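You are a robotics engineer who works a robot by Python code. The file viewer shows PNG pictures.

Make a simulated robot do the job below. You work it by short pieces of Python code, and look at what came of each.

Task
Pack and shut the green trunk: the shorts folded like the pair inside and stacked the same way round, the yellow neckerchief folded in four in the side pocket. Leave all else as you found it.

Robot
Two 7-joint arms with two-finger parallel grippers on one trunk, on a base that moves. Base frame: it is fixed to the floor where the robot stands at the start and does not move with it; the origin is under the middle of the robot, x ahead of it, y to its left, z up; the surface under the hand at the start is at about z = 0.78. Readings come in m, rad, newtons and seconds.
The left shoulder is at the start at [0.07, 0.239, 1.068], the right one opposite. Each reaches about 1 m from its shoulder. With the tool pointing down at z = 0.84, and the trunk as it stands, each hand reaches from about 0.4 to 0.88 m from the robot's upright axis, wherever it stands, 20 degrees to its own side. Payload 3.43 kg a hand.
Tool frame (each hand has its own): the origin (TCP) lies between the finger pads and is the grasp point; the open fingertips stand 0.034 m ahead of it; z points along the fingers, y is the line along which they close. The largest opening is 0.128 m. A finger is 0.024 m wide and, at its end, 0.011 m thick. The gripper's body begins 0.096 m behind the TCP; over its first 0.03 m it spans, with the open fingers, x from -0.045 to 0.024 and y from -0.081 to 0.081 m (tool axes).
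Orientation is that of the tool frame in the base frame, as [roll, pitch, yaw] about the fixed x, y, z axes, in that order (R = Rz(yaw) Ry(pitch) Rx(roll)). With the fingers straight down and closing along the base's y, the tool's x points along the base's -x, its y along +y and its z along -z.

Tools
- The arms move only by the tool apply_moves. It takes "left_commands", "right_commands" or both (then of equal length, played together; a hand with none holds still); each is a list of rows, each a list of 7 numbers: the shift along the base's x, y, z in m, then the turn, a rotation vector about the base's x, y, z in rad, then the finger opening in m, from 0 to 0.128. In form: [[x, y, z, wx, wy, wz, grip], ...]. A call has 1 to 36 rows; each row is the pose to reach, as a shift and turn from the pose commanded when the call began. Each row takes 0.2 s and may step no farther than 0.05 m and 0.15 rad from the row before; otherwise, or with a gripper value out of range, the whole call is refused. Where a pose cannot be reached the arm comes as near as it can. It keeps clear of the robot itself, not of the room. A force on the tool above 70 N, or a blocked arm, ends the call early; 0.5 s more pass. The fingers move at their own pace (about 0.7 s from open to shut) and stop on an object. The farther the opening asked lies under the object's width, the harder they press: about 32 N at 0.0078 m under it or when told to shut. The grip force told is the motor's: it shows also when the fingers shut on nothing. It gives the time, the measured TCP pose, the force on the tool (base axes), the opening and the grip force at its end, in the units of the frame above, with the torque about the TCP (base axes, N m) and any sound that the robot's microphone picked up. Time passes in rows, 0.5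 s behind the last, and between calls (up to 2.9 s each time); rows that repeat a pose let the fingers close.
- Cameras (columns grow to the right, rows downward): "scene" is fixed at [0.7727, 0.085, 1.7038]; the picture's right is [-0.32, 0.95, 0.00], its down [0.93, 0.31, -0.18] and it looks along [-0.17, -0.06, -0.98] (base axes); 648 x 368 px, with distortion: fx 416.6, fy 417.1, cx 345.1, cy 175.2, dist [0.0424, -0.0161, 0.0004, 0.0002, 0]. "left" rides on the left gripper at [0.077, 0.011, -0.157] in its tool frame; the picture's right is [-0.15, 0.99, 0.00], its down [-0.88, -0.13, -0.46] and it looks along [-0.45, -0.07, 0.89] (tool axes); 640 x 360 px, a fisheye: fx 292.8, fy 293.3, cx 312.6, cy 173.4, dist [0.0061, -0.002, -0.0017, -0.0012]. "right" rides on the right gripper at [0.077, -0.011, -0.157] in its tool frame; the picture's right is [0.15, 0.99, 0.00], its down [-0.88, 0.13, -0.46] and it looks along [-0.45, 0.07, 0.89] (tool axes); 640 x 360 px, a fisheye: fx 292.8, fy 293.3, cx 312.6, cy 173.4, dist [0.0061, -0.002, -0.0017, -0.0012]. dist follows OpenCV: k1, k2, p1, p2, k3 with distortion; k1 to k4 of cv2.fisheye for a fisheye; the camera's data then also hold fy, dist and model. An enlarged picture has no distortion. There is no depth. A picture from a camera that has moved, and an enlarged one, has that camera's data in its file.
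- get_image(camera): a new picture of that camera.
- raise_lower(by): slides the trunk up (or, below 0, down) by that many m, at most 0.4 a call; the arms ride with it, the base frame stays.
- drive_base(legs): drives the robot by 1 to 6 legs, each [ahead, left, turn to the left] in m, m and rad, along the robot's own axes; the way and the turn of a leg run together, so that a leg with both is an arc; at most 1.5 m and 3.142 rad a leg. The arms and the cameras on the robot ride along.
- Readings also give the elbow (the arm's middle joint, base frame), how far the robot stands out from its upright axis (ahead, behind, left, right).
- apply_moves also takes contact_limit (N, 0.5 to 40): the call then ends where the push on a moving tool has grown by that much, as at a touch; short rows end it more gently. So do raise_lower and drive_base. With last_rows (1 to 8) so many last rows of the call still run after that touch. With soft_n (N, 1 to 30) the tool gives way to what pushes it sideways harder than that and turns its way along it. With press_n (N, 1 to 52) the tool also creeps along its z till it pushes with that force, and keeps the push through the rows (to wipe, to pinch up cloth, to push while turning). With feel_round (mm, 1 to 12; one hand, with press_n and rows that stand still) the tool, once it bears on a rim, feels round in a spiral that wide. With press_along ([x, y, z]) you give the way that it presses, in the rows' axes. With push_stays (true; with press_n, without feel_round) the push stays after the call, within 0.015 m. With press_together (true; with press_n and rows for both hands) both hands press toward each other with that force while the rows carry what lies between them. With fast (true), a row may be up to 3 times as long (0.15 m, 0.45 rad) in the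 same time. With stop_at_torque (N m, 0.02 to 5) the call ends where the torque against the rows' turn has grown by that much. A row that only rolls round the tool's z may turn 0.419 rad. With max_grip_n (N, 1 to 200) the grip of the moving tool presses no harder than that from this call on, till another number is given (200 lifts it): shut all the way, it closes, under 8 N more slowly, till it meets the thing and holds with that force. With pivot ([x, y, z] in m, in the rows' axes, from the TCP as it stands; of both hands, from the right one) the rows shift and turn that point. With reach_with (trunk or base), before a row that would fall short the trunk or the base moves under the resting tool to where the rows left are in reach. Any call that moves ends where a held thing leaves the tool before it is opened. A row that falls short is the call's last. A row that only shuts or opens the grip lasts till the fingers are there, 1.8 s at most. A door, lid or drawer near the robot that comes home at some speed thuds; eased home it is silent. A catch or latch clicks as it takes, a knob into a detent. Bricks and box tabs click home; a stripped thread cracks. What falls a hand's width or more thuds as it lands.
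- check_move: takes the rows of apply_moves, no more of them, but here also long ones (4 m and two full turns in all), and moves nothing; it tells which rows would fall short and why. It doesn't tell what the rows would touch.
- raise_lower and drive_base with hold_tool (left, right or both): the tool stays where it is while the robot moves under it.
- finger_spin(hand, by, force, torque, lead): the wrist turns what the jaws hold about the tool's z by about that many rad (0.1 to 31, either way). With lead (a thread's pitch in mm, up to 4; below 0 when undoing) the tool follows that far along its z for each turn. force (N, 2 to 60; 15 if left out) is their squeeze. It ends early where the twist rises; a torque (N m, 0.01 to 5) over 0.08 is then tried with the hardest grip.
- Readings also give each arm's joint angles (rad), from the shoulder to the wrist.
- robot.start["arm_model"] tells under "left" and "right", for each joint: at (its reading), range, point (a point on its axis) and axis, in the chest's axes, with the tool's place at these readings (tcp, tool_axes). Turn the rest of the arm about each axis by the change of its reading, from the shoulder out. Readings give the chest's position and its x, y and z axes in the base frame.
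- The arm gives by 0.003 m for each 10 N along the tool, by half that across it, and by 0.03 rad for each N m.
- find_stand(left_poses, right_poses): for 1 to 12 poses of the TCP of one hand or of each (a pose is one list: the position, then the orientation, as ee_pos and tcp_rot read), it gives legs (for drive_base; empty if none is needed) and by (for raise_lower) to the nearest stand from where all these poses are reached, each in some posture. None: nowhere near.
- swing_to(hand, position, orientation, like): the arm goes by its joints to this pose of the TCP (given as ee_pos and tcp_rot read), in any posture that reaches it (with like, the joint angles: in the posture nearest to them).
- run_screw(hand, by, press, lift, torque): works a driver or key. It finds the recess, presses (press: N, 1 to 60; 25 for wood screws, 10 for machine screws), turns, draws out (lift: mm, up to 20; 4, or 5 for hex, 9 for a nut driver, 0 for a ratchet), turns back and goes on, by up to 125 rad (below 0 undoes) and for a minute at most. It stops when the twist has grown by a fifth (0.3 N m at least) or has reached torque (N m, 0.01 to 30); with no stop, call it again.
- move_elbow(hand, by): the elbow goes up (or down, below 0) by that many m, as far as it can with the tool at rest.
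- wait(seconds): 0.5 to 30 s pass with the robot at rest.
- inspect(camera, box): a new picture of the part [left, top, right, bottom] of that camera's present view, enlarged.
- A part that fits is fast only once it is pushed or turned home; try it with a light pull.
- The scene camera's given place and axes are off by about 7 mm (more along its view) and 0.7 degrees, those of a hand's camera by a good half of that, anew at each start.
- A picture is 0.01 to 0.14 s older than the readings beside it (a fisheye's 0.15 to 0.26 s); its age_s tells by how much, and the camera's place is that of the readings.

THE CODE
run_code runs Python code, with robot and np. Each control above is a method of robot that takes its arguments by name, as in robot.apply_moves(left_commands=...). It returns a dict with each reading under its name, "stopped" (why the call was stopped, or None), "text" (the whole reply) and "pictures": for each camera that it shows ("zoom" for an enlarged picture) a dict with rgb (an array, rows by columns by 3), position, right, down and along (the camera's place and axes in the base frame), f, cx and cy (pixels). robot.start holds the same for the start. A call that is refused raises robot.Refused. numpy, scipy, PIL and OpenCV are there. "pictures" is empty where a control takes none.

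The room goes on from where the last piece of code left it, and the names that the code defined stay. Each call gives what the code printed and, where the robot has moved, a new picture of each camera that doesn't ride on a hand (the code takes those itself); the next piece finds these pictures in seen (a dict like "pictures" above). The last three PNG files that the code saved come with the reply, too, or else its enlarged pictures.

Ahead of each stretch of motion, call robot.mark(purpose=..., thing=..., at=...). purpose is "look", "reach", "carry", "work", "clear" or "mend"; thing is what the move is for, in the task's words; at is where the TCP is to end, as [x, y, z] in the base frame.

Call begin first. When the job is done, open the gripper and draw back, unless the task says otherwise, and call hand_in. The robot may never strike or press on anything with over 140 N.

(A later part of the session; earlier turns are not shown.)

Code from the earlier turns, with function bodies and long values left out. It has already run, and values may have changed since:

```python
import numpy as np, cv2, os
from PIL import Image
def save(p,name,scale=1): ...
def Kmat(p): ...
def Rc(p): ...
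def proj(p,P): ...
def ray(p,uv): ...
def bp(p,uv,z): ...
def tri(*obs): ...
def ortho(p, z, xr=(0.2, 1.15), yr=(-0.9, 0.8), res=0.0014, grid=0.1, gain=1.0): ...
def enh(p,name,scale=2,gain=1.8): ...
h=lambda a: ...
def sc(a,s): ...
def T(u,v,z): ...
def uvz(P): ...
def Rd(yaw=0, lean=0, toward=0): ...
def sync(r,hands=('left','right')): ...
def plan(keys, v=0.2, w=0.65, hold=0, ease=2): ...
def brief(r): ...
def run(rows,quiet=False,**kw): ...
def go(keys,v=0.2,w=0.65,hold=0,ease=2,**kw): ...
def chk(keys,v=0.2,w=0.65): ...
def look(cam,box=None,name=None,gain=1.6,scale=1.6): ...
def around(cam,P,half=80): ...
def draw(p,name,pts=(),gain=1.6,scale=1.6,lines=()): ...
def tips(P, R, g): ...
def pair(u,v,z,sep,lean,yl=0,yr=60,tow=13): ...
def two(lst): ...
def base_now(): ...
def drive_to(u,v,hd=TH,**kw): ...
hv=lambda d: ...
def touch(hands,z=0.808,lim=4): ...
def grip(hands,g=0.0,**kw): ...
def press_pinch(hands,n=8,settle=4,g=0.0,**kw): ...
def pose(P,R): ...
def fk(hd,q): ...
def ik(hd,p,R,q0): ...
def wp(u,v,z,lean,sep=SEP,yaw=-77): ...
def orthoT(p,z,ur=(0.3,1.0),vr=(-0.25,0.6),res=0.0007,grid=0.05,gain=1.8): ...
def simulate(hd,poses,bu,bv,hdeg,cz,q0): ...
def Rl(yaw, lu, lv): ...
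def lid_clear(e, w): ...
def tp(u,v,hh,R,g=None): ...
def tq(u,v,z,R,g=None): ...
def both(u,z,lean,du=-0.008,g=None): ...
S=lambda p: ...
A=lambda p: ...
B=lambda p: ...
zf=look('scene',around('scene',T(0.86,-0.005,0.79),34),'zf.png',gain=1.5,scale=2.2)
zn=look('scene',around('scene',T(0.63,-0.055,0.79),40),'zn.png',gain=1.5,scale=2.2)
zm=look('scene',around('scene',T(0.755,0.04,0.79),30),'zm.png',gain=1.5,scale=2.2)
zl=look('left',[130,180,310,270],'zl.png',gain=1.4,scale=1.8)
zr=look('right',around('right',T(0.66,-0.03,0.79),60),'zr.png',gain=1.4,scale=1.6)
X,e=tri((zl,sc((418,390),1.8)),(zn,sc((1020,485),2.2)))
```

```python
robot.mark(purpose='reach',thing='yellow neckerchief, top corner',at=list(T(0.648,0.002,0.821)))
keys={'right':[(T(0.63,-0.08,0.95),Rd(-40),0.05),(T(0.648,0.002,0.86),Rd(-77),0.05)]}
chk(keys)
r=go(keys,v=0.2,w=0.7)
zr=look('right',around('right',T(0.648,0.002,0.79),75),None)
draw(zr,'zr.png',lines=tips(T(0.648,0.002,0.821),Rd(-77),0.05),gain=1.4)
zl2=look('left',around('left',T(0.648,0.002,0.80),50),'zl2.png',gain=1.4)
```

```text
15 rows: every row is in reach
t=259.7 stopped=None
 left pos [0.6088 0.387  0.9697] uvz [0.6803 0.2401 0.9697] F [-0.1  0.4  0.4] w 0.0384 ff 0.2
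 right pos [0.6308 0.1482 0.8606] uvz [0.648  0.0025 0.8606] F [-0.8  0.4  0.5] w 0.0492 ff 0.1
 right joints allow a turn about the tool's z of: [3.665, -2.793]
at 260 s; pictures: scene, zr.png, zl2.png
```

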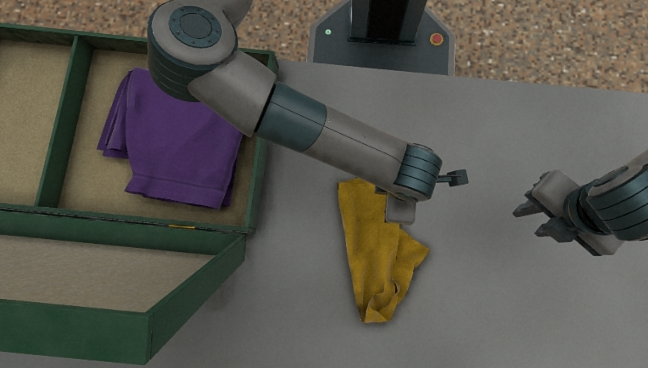

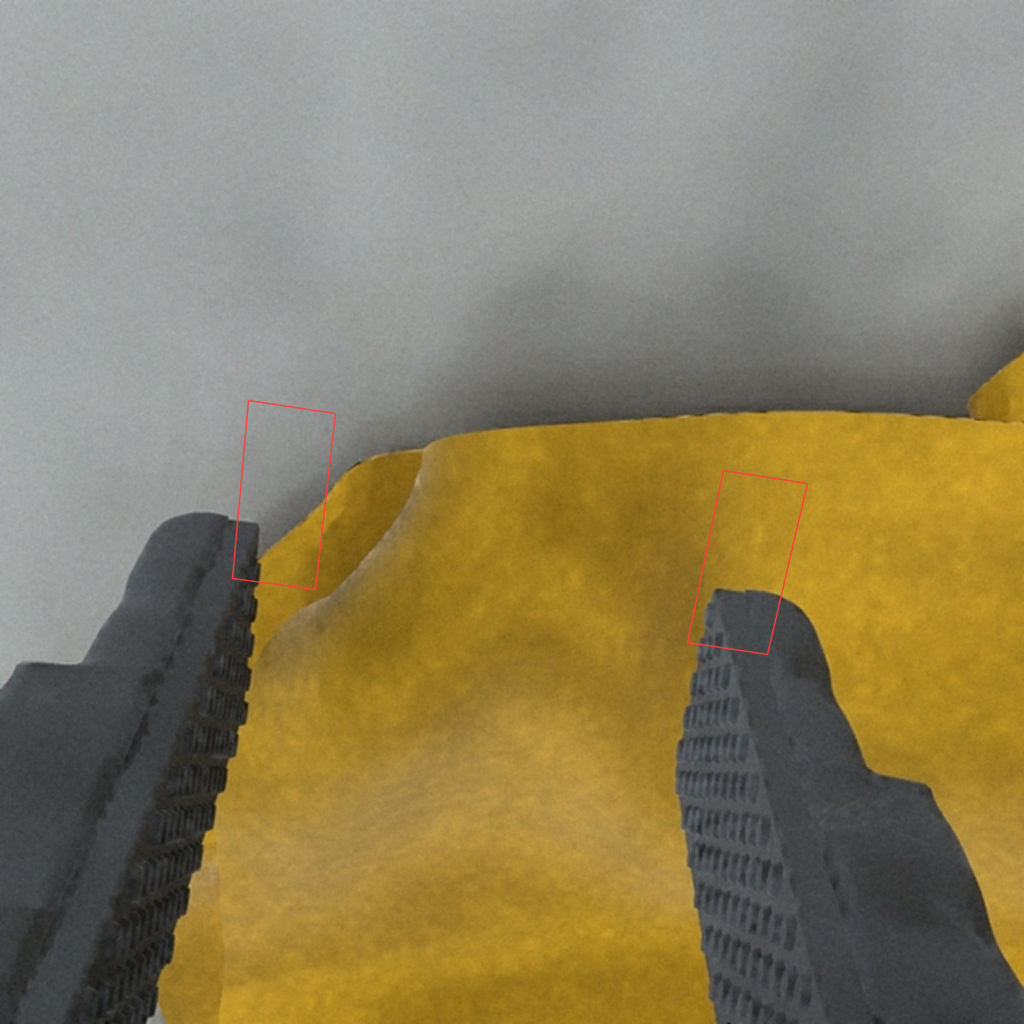

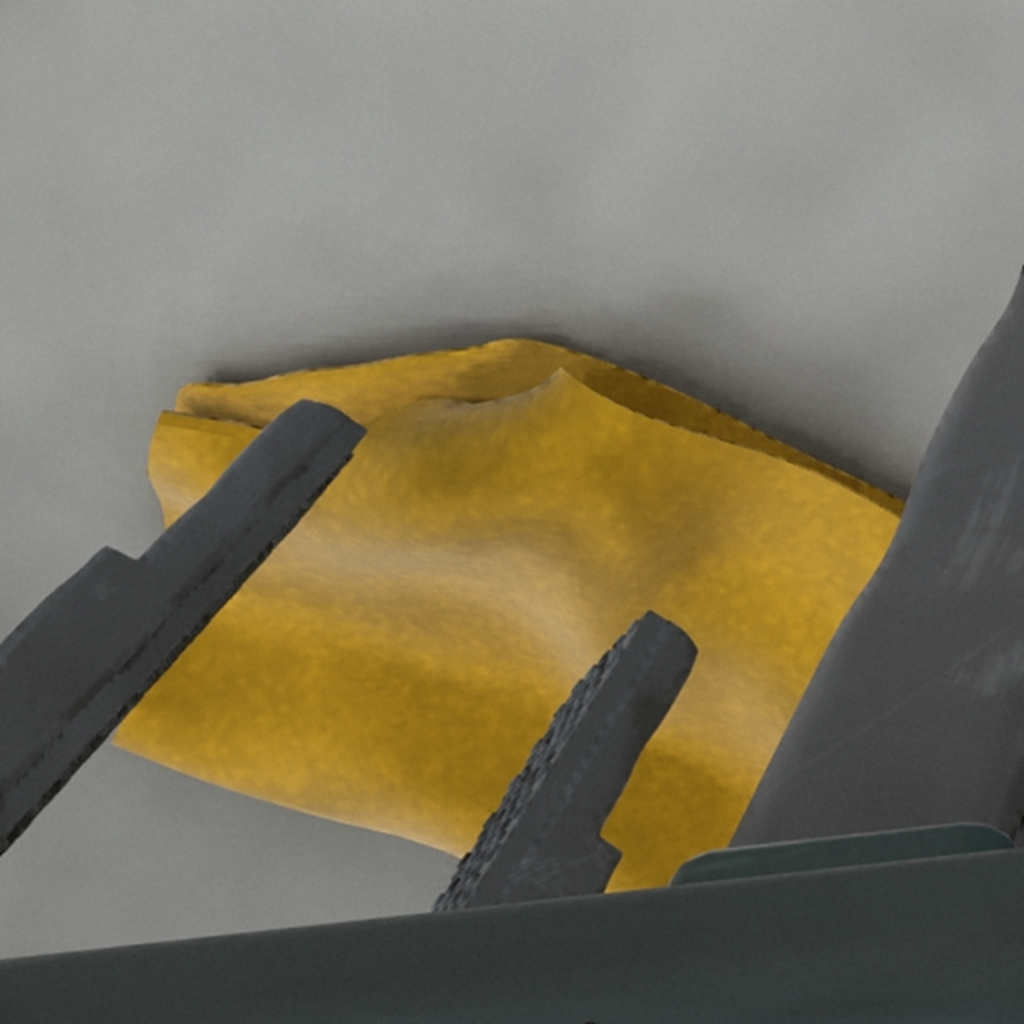

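```python
for n,a_,b_ in [('F',(432,443),(562,370)),('G',(375,455),(515,340))]:
    X,e=tri((zr,sc(a_,1.6)),(zl2,sc(b_,1.6))); print(n,uvz(X),e)
# edge height: rays of the left picture along the top edge against right picture's edge
for b_ in [(630,412),(720,440),(800,465),(480,402),(430,400)]:
    best=None
    for a_ in [(x,np.interp(x,[432,500,600,700,800,960],[443,428,421,415,411,418])) for x in range(432,960,6)]+[(np.interp(y,[445,480,530,580,620,660],[428,418,392,345,290,262]),y) for y in range(445,660,4)]:
        X,e=tri((zr,sc(a_,1.6)),(zl2,sc(b_,1.6)))
        if best is None or e[0]<best[0]: best=(e[0],uvz(X),a_)
    print(b_,best)
```

```text
F [0.6348 0.0133 0.7916] [0.0009157972792302122, 0.0009157972792301854]
G [0.6267 0.0091 0.7868] [0.0019585668751265373, 0.001958566875126513]
(630, 412) (0.00011573599357720176, array([0.6468, 0.019 , 0.7977]), (528, np.float64(426.04)))
(720, 440) (3.9419832633915344e-05, array([0.6615, 0.0209, 0.7932]), (648, np.float64(418.12)))
(800, 465) (4.770964285081808e-05, array([0.6753, 0.0224, 0.7887]), (756, np.float64(412.76)))
(480, 402) (3.0593228556373915e-06, array([ 0.627 , -0.0085,  0.7846]), (np.float64(347.82), 577))
(430, 400) (2.7240737568478966e-05, array([ 0.6203, -0.0162,  0.7825]), (np.float64(294.125), 617))
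at 260 s; pictures: none, as the robot has not moved
```

```python
R=Rd(-77)
r=go({'right':[(T(0.648,0.006,0.8215),R,0.05)]},v=0.1,hold=1,quiet=True)
r=grip(['right'],0.0)
robot.mark(purpose='work',thing='yellow neckerchief, turn top layer aside',at=list(T(0.67,-0.19,0.90)))
r=go({'right':[(T(0.652,-0.015,0.87),Rd(-100),0.0)]},v=0.12)
zl2=look('left',around('left',T(0.648,0.002,0.81),70),'zl2.png',gain=1.4)
zr=look('right',None,'zr.png',gain=1.4)
```

```text
t=267.0 stopped=None
 left pos [0.6088 0.3871 0.9697] uvz [0.6803 0.2402 0.9697] F [-0.1  0.2  0.3] w 0.0384 ff 0.1
 right pos [0.6304 0.1515 0.822 ] uvz [0.6483 0.0058 0.822 ] F [-0.7  0.7  0.4] w 0.0022 ff 7.6
 right joints allow a turn about the tool's z of: [3.491, -2.793]
t=268.7 stopped=None
 left pos [0.6088 0.3871 0.9697] uvz [0.6803 0.2402 0.9697] F [-0.4  0.1  0.3] w 0.0384 ff 0.0
 right pos [0.6387 0.1316 0.8701] uvz [ 0.6519 -0.0154  0.8701] F [-1.3  0.4 -0.1] w 0.0022 ff 7.4
 right joints allow a turn about the tool's z of: [3.316, -3.142]
at 269 s; pictures: scene, zl2.png, zr.png
```

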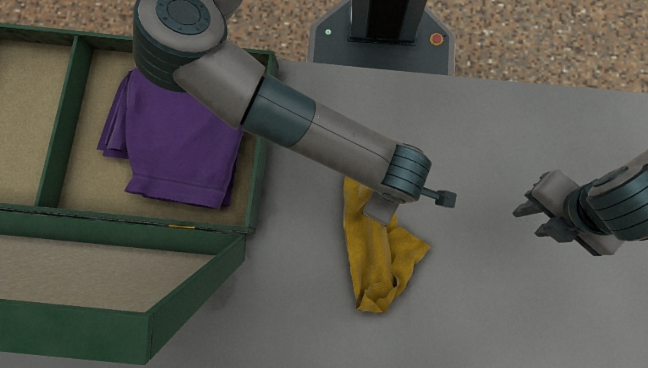

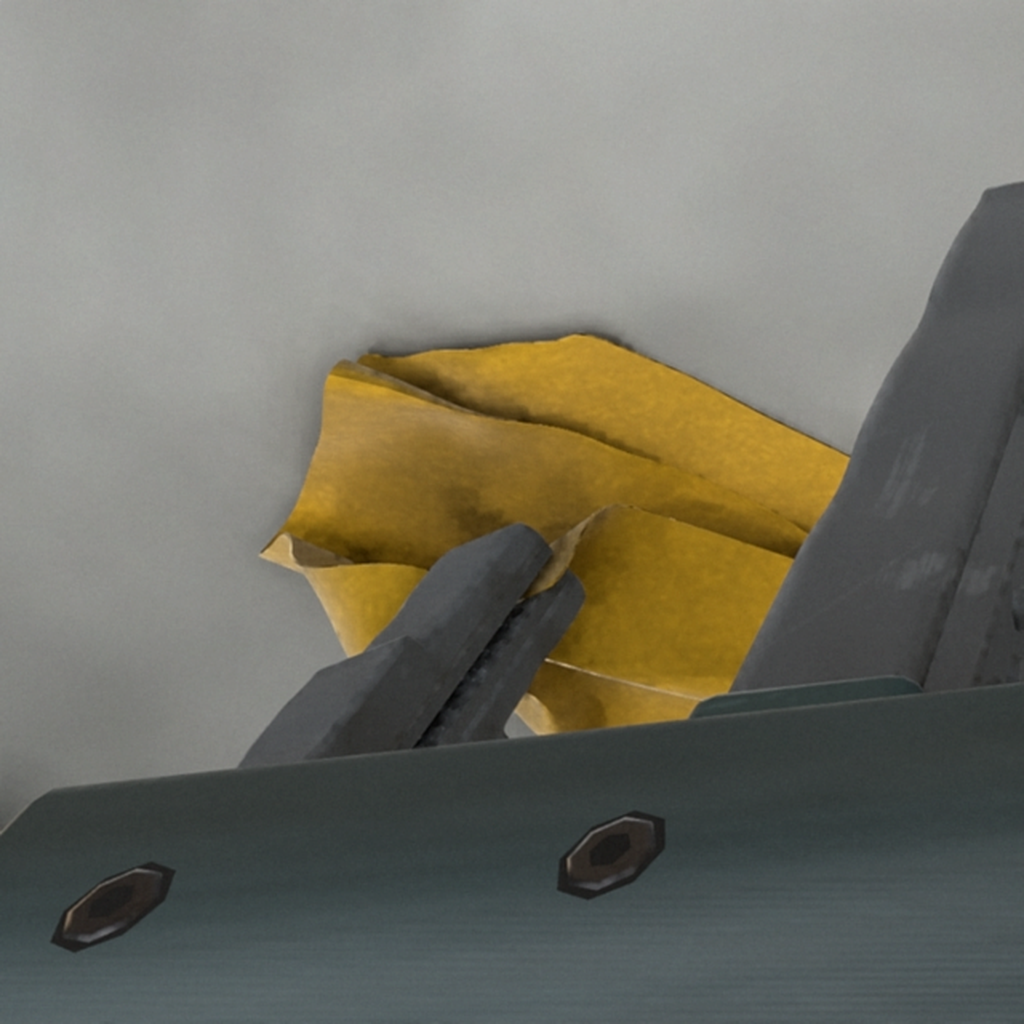

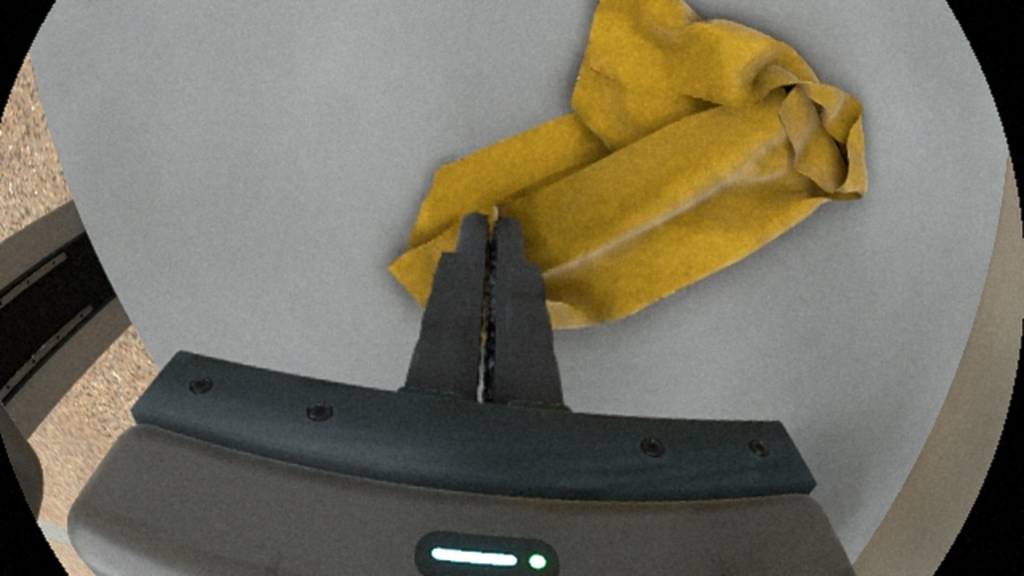

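```python
keys={'right':[(T(0.655,-0.08,0.915),Rd(-150),0.0),(T(0.665,-0.15,0.92),Rd(-205),0.0),(T(0.67,-0.19,0.905),Rd(-255),0.0)],
      'left':[(T(0.675,0.22,0.97),Rd(-35),0.04),(T(0.66,0.13,0.94),Rd(-55),0.04),(T(0.65,0.03,0.89),Rd(-77),0.04)]}
chk(keys)
r=go(keys,v=0.15,w=0.72)
zl=look('left',[0,0,640,360],'zl.png',gain=1.4)
zr=look('right',None,'zr.png',gain=1.4)
```

```text
23 rows: every row is in reach
t=274.3 stopped=None
 left pos [0.6263 0.1756 0.89  ] uvz [0.6497 0.0302 0.89  ] F [ 0.2 -0.1  0.2] w 0.0384 ff 0.1
 right pos [ 0.6958 -0.0347  0.9049] uvz [ 0.6702 -0.1903  0.9049] F [-1.1  0.9  0.2] w 0.0024 ff 7.7
 left joints allow a turn about the tool's z of: [2.618, -3.316] | right joints allow a turn about the tool's z of: [0.698, -5.585]
at 274 s; pictures: scene, zl.png, zr.png
```

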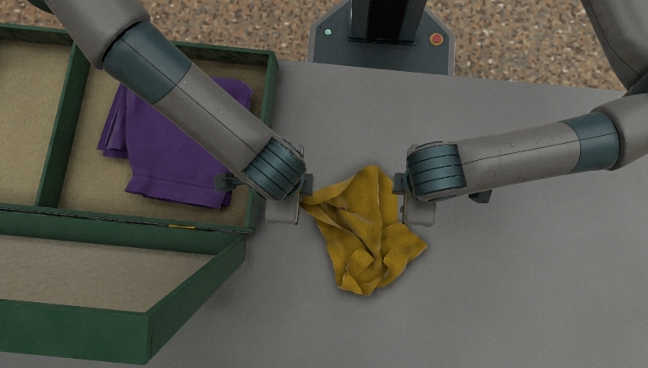

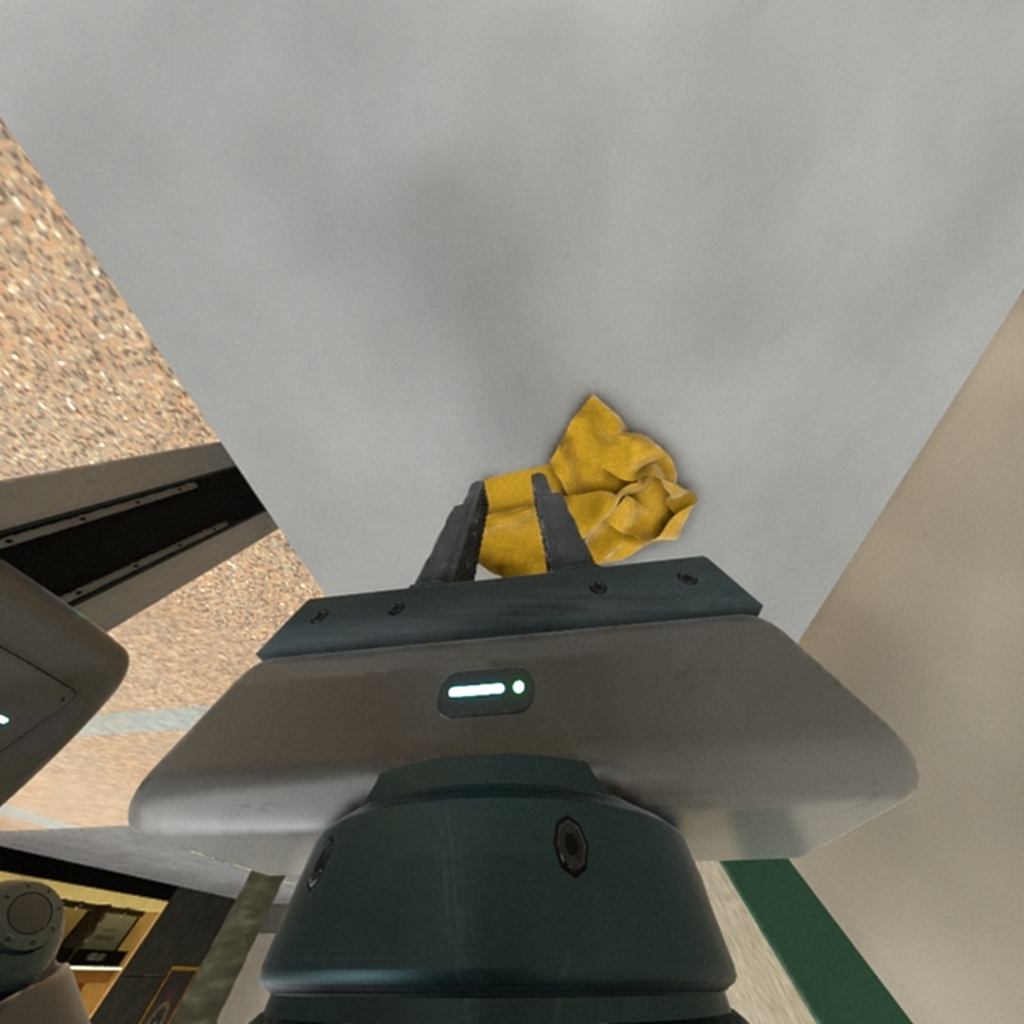

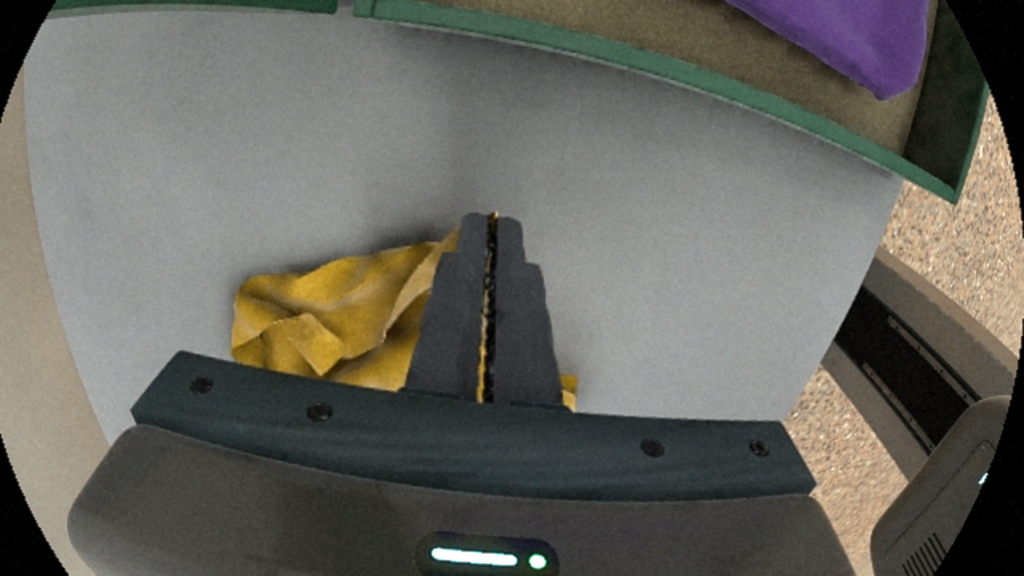

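```python
z1=look('scene',around('scene',T(0.70,-0.03,0.79),75),'z1.png',gain=1.5,scale=2)
zl=look('left',around('left',T(0.63,-0.02,0.785),70),'zl.png',gain=1.4)
im=orthoT(z1,0.785,ur=(0.53,0.88),vr=(-0.22,0.13),res=0.0004,gain=1.5); Image.fromarray(im).save('o.png')
```

```text
at 274 s; pictures: z1.png, zl.png, o.png
```

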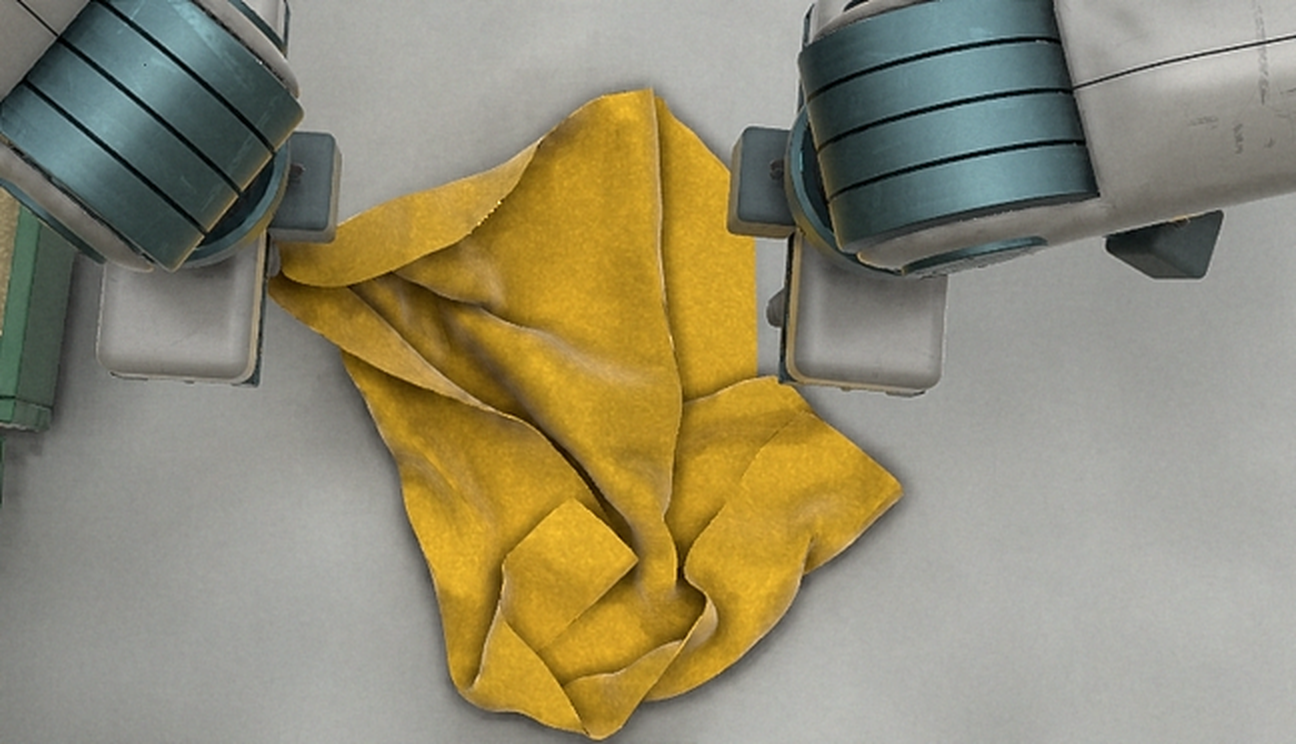

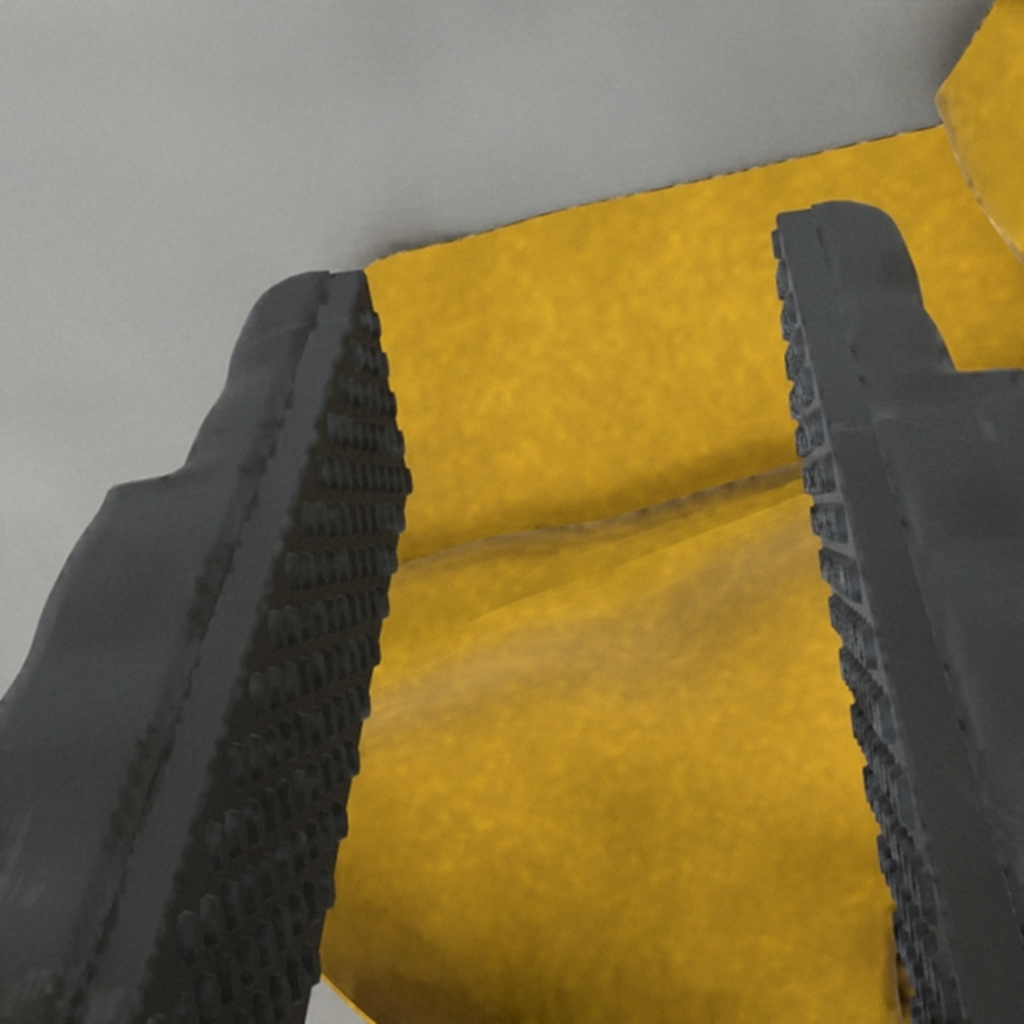

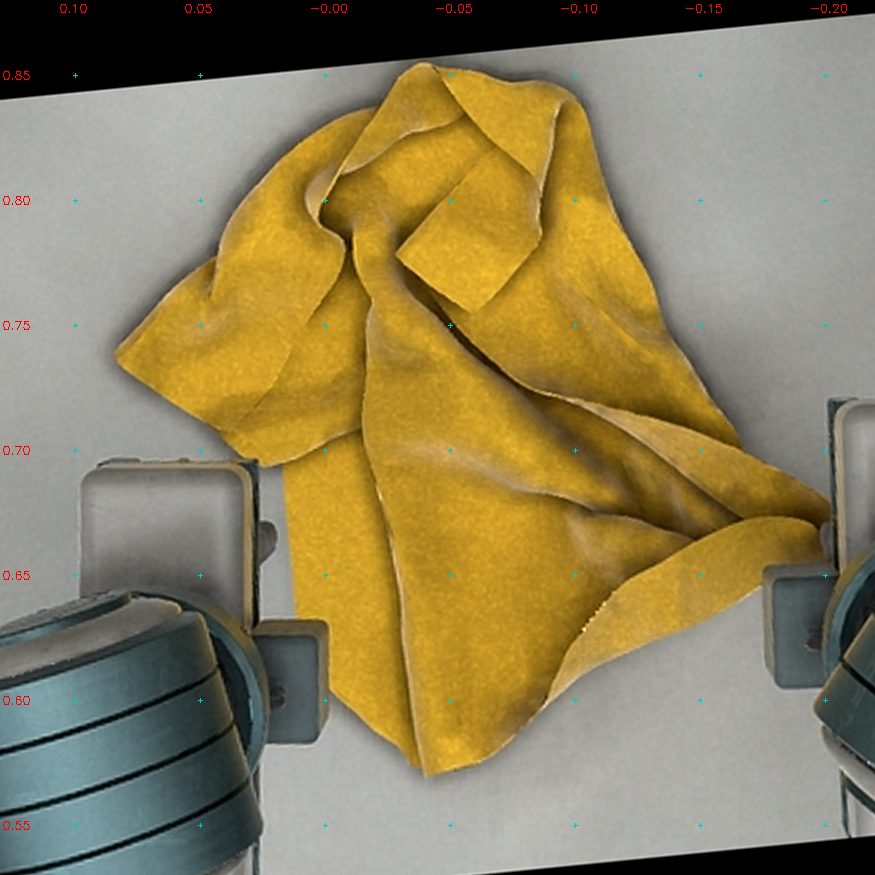

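```python
PG=T(0.619,-0.012,0.822); R=Rd(-75)
robot.mark(purpose='reach',thing='yellow neckerchief, second corner',at=list(PG))
keys={'left':[(T(0.622,-0.008,0.845),R,0.036),(PG,R,0.036)]}
chk(keys)
r=go(keys,v=0.12,quiet=True)
zl=look('left',around('left',T(0.62,-0.012,0.785),70),'zl.png',gain=1.4)
```

```text
5 rows: every row is in reach
at 276 s; pictures: scene, zl.png
```

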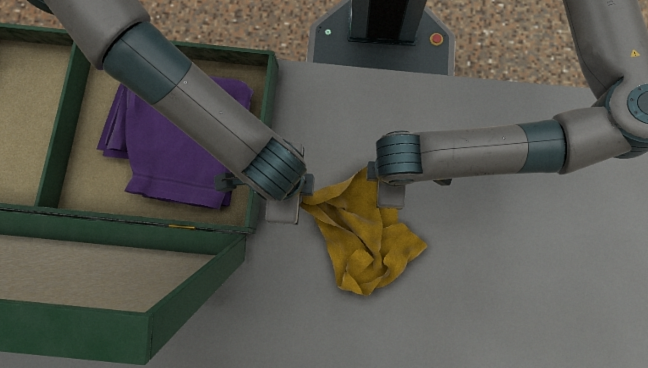

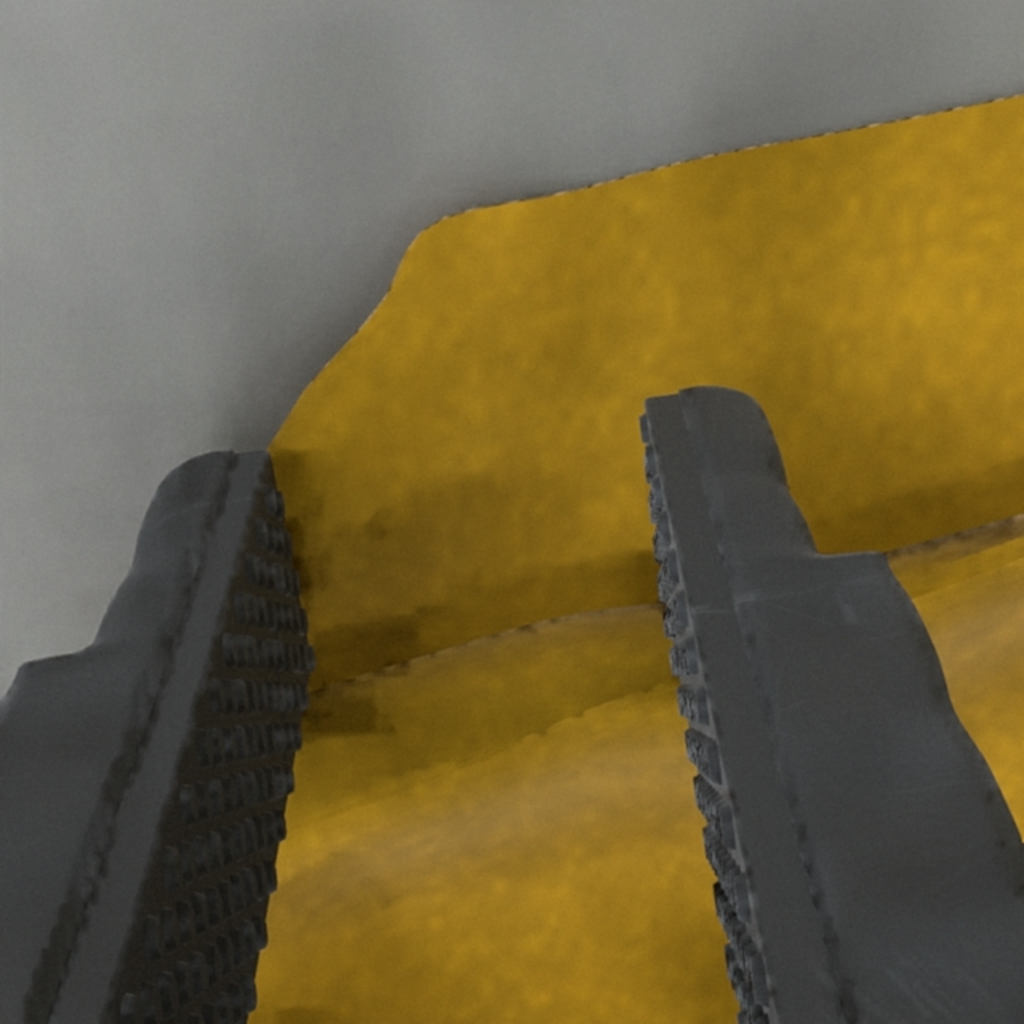

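```python
R=Rd(-70)
r=go({'left':[(T(0.622,-0.005,0.8205),R,0.036)]},v=0.05,ease=0,quiet=True)
r=press_pinch(['left'],7,5)
robot.mark(purpose='work',thing='yellow neckerchief, lift by two corners',at=list(T(0.62,0.03,0.90)))
r=go({'left':[(T(0.625,0.02,0.895),Rd(-77),0.0)]},v=0.12)
z1=look('scene',around('scene',T(0.68,-0.05,0.82),75),'z1.png',gain=1.5,scale=2)
zl=look('left',None,'zl.png',gain=1.4)
```

```text
resync left off [-0.0007 -0.0003 -0.0048]
t=279.2 stopped=None
 left pos [0.6065 0.1347 0.8157] uvz [ 0.6213 -0.0052  0.8157] F [-0.2 -0.6  5.9] w 0.0000 ff 18.8
 right pos [ 0.6956 -0.0351  0.9051] uvz [ 0.6699 -0.1907  0.9051] F [-0.5  0.8  0.4] w 0.0024 ff 8.5
 left joints allow a turn about the tool's z of: [2.793, -2.967]
t=280.9 stopped=None
 left pos [0.605  0.1606 0.893 ] uvz [0.6256 0.0204 0.893 ] F [ 0.   0.3 -0.2] w 0.0000 ff 18.5
 right pos [ 0.6956 -0.0349  0.9053] uvz [ 0.6699 -0.1905  0.9053] F [-0.8  0.7  0. ] w 0.0024 ff 8.2
 left joints allow a turn about the tool's z of: [2.793, -3.665]
at 281 s; pictures: scene, z1.png, zl.png
```

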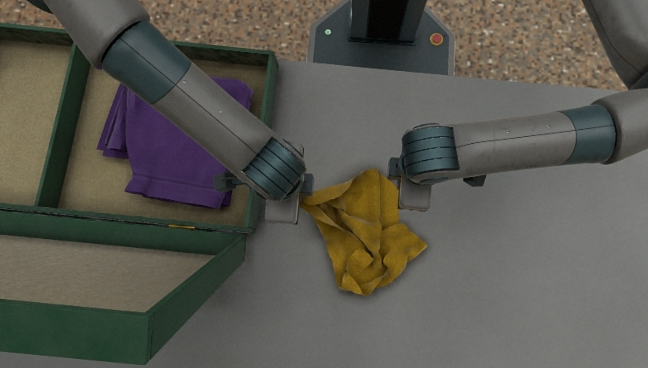

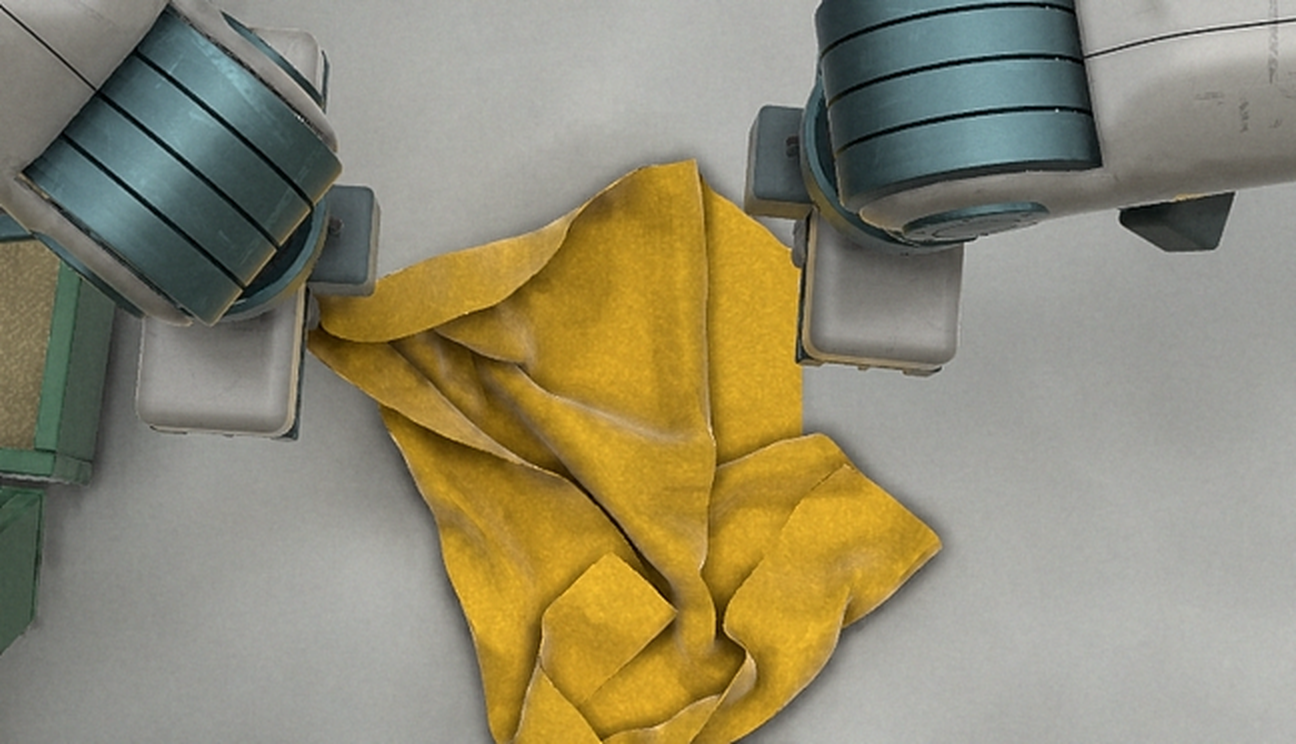

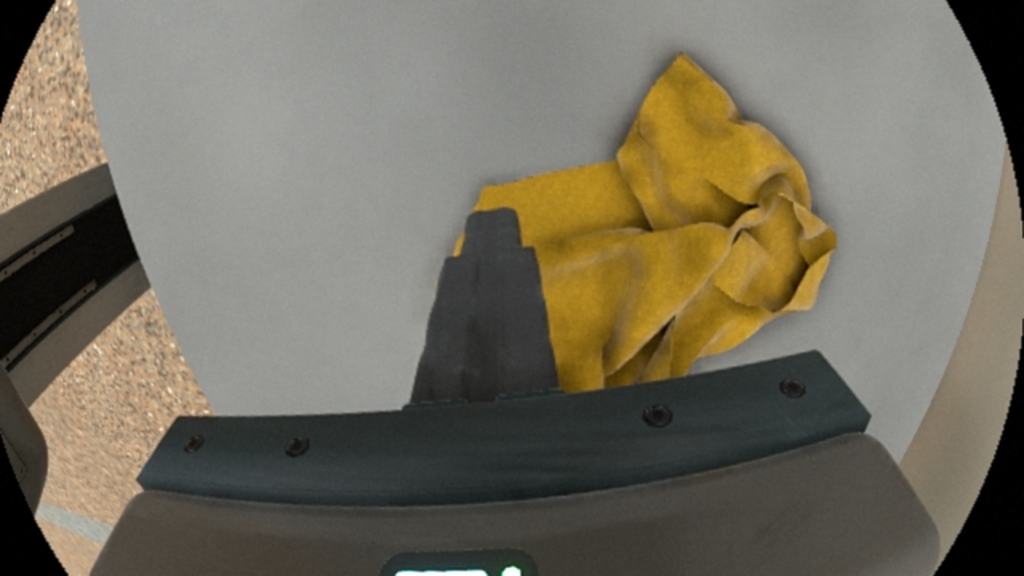

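```python
zd=look('scene',around('scene',T(0.79,-0.04,0.79),32),'zd.png',gain=1.5,scale=2)
zdl=look('left',around('left',T(0.78,-0.04,0.79),45),'zdl.png',gain=1.4)
zdr=look('right',around('right',T(0.78,-0.06,0.79),45),'zdr.png',gain=1.4)
print(r['text'][:900])
```

```text
time: 280.9
left_ee_pos: [0.605, 0.1606, 0.893]
left_tcp_rot: [3.142, -0.002, 1.799]
left_force: [0.0, 0.3, -0.2]
left_moment: [-0.07, 0.0, -0.01]
left_gripper_width: 0.0
left_finger_force: 18.5
left_joint angles: [1.763, 0.34, -1.658, 1.737, 1.74, -1.518, -0.211]
left_elbow: [0.4279, 0.45, 1.144]
right_ee_pos: [0.6956, -0.0349, 0.9053]
right_tcp_rot: [3.14, 0.002, -1.305]
right_force: [-0.8, 0.7, 0.0]
right_moment: [-0.1, -0.14, -0.03]
right_gripper_width: 0.0024
right_finger_force: 8.2
right_joint angles: [2.14, 0.515, -2.231, 1.737, -1.112, 1.18, 2.524]
right_elbow: [0.553, -0.323, 1.259]
left joints allow a turn about the tool's z of: [2.793, -3.665]
trunk travel left (down, up): [-0.547, 0.393]
robot x, y, heading: [0.0547, -0.0085, 0.25]
stands out: [0.68, 0.3, 0.42, 0.51]
chest position: [0.0583, -0.0094, 1.0674]
chest axes: [[0.968, 0.251, -0.0045], [-0.251, 0.968, 0.0005], [0.00
at 281 s; pictures: zd.png, zdl.png, zdr.png
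```

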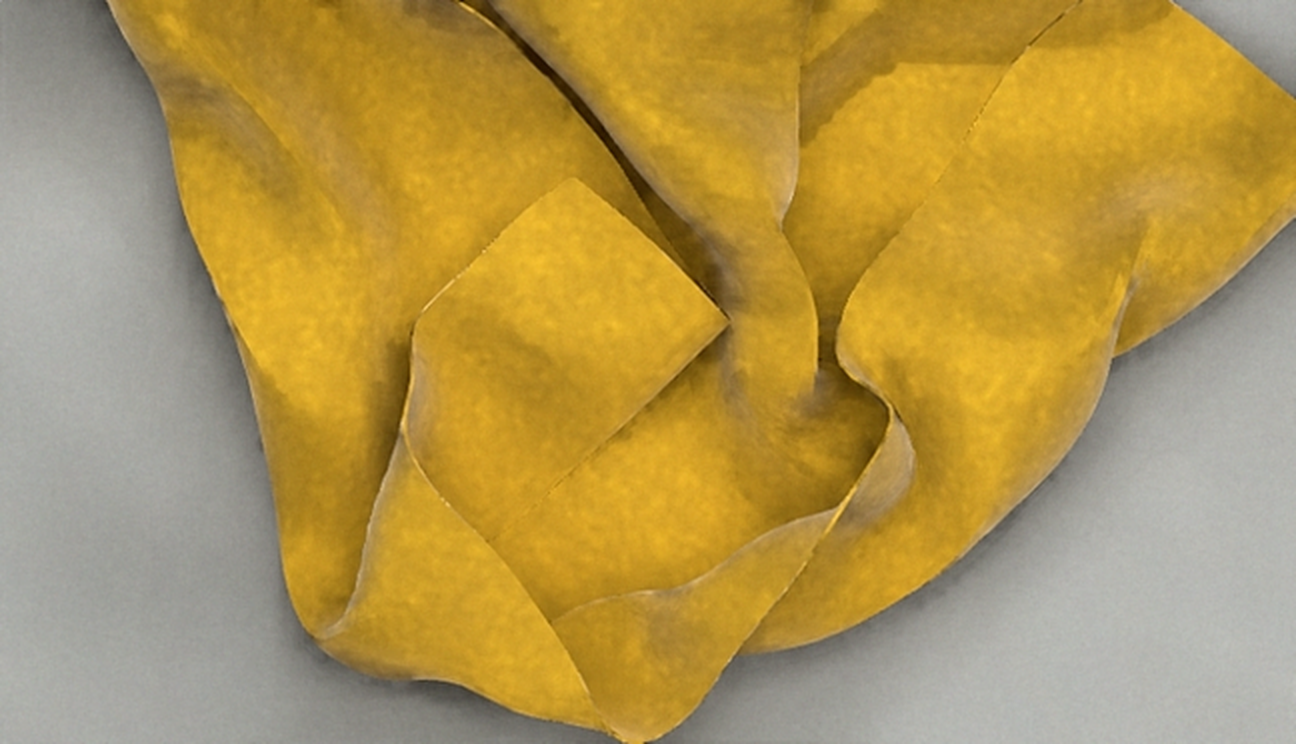

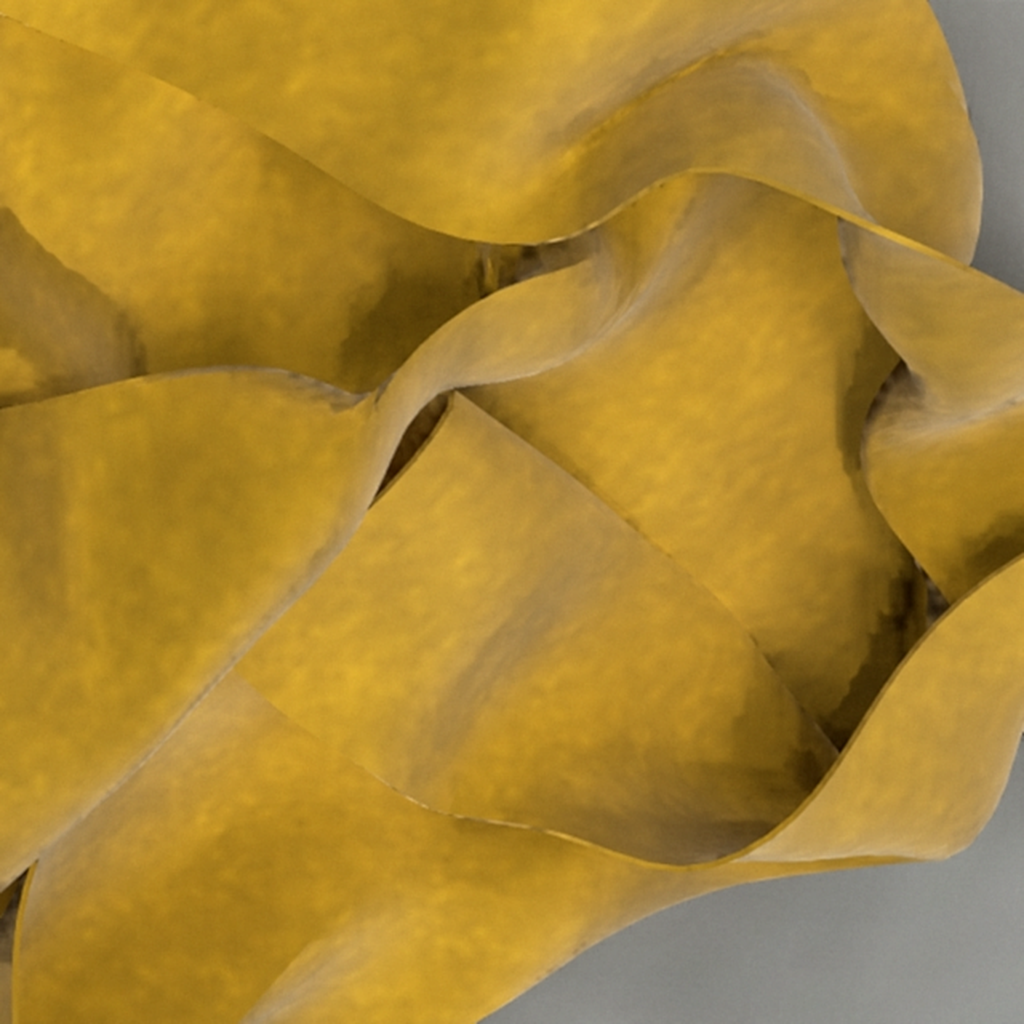

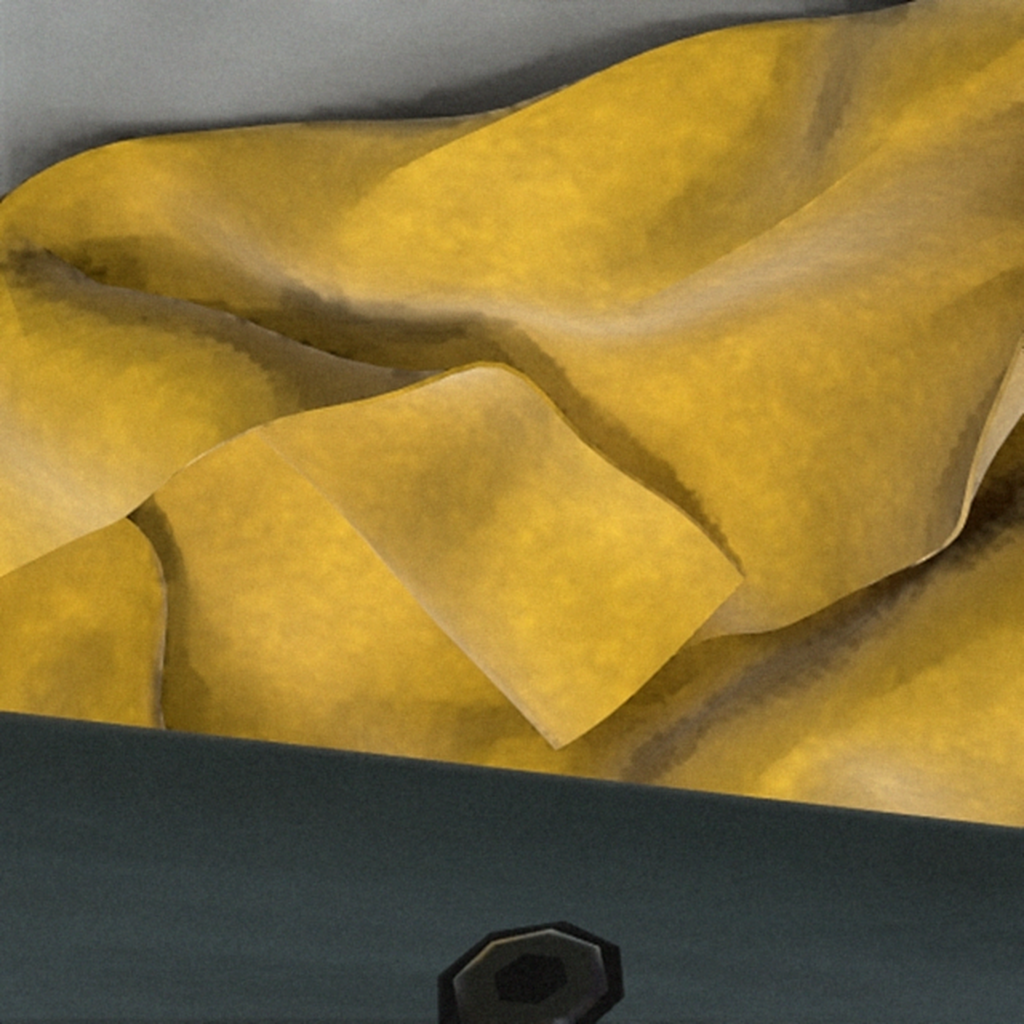

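```python
zg=look('left',around('left',T(0.62,0.0,0.785),50),'zg.png',gain=1.4)
im=orthoT(z1,0.785,ur=(0.55,0.74),vr=(-0.10,0.08),res=0.0002,gain=1.5,grid=0.02); Image.fromarray(im).save('o.png')
print(uvz(bp(zl,sc((484,187),1.6),0.784)))
```

```text
[0.6161 0.0238 0.784 ]
at 281 s; pictures: zg.png, o.png
```

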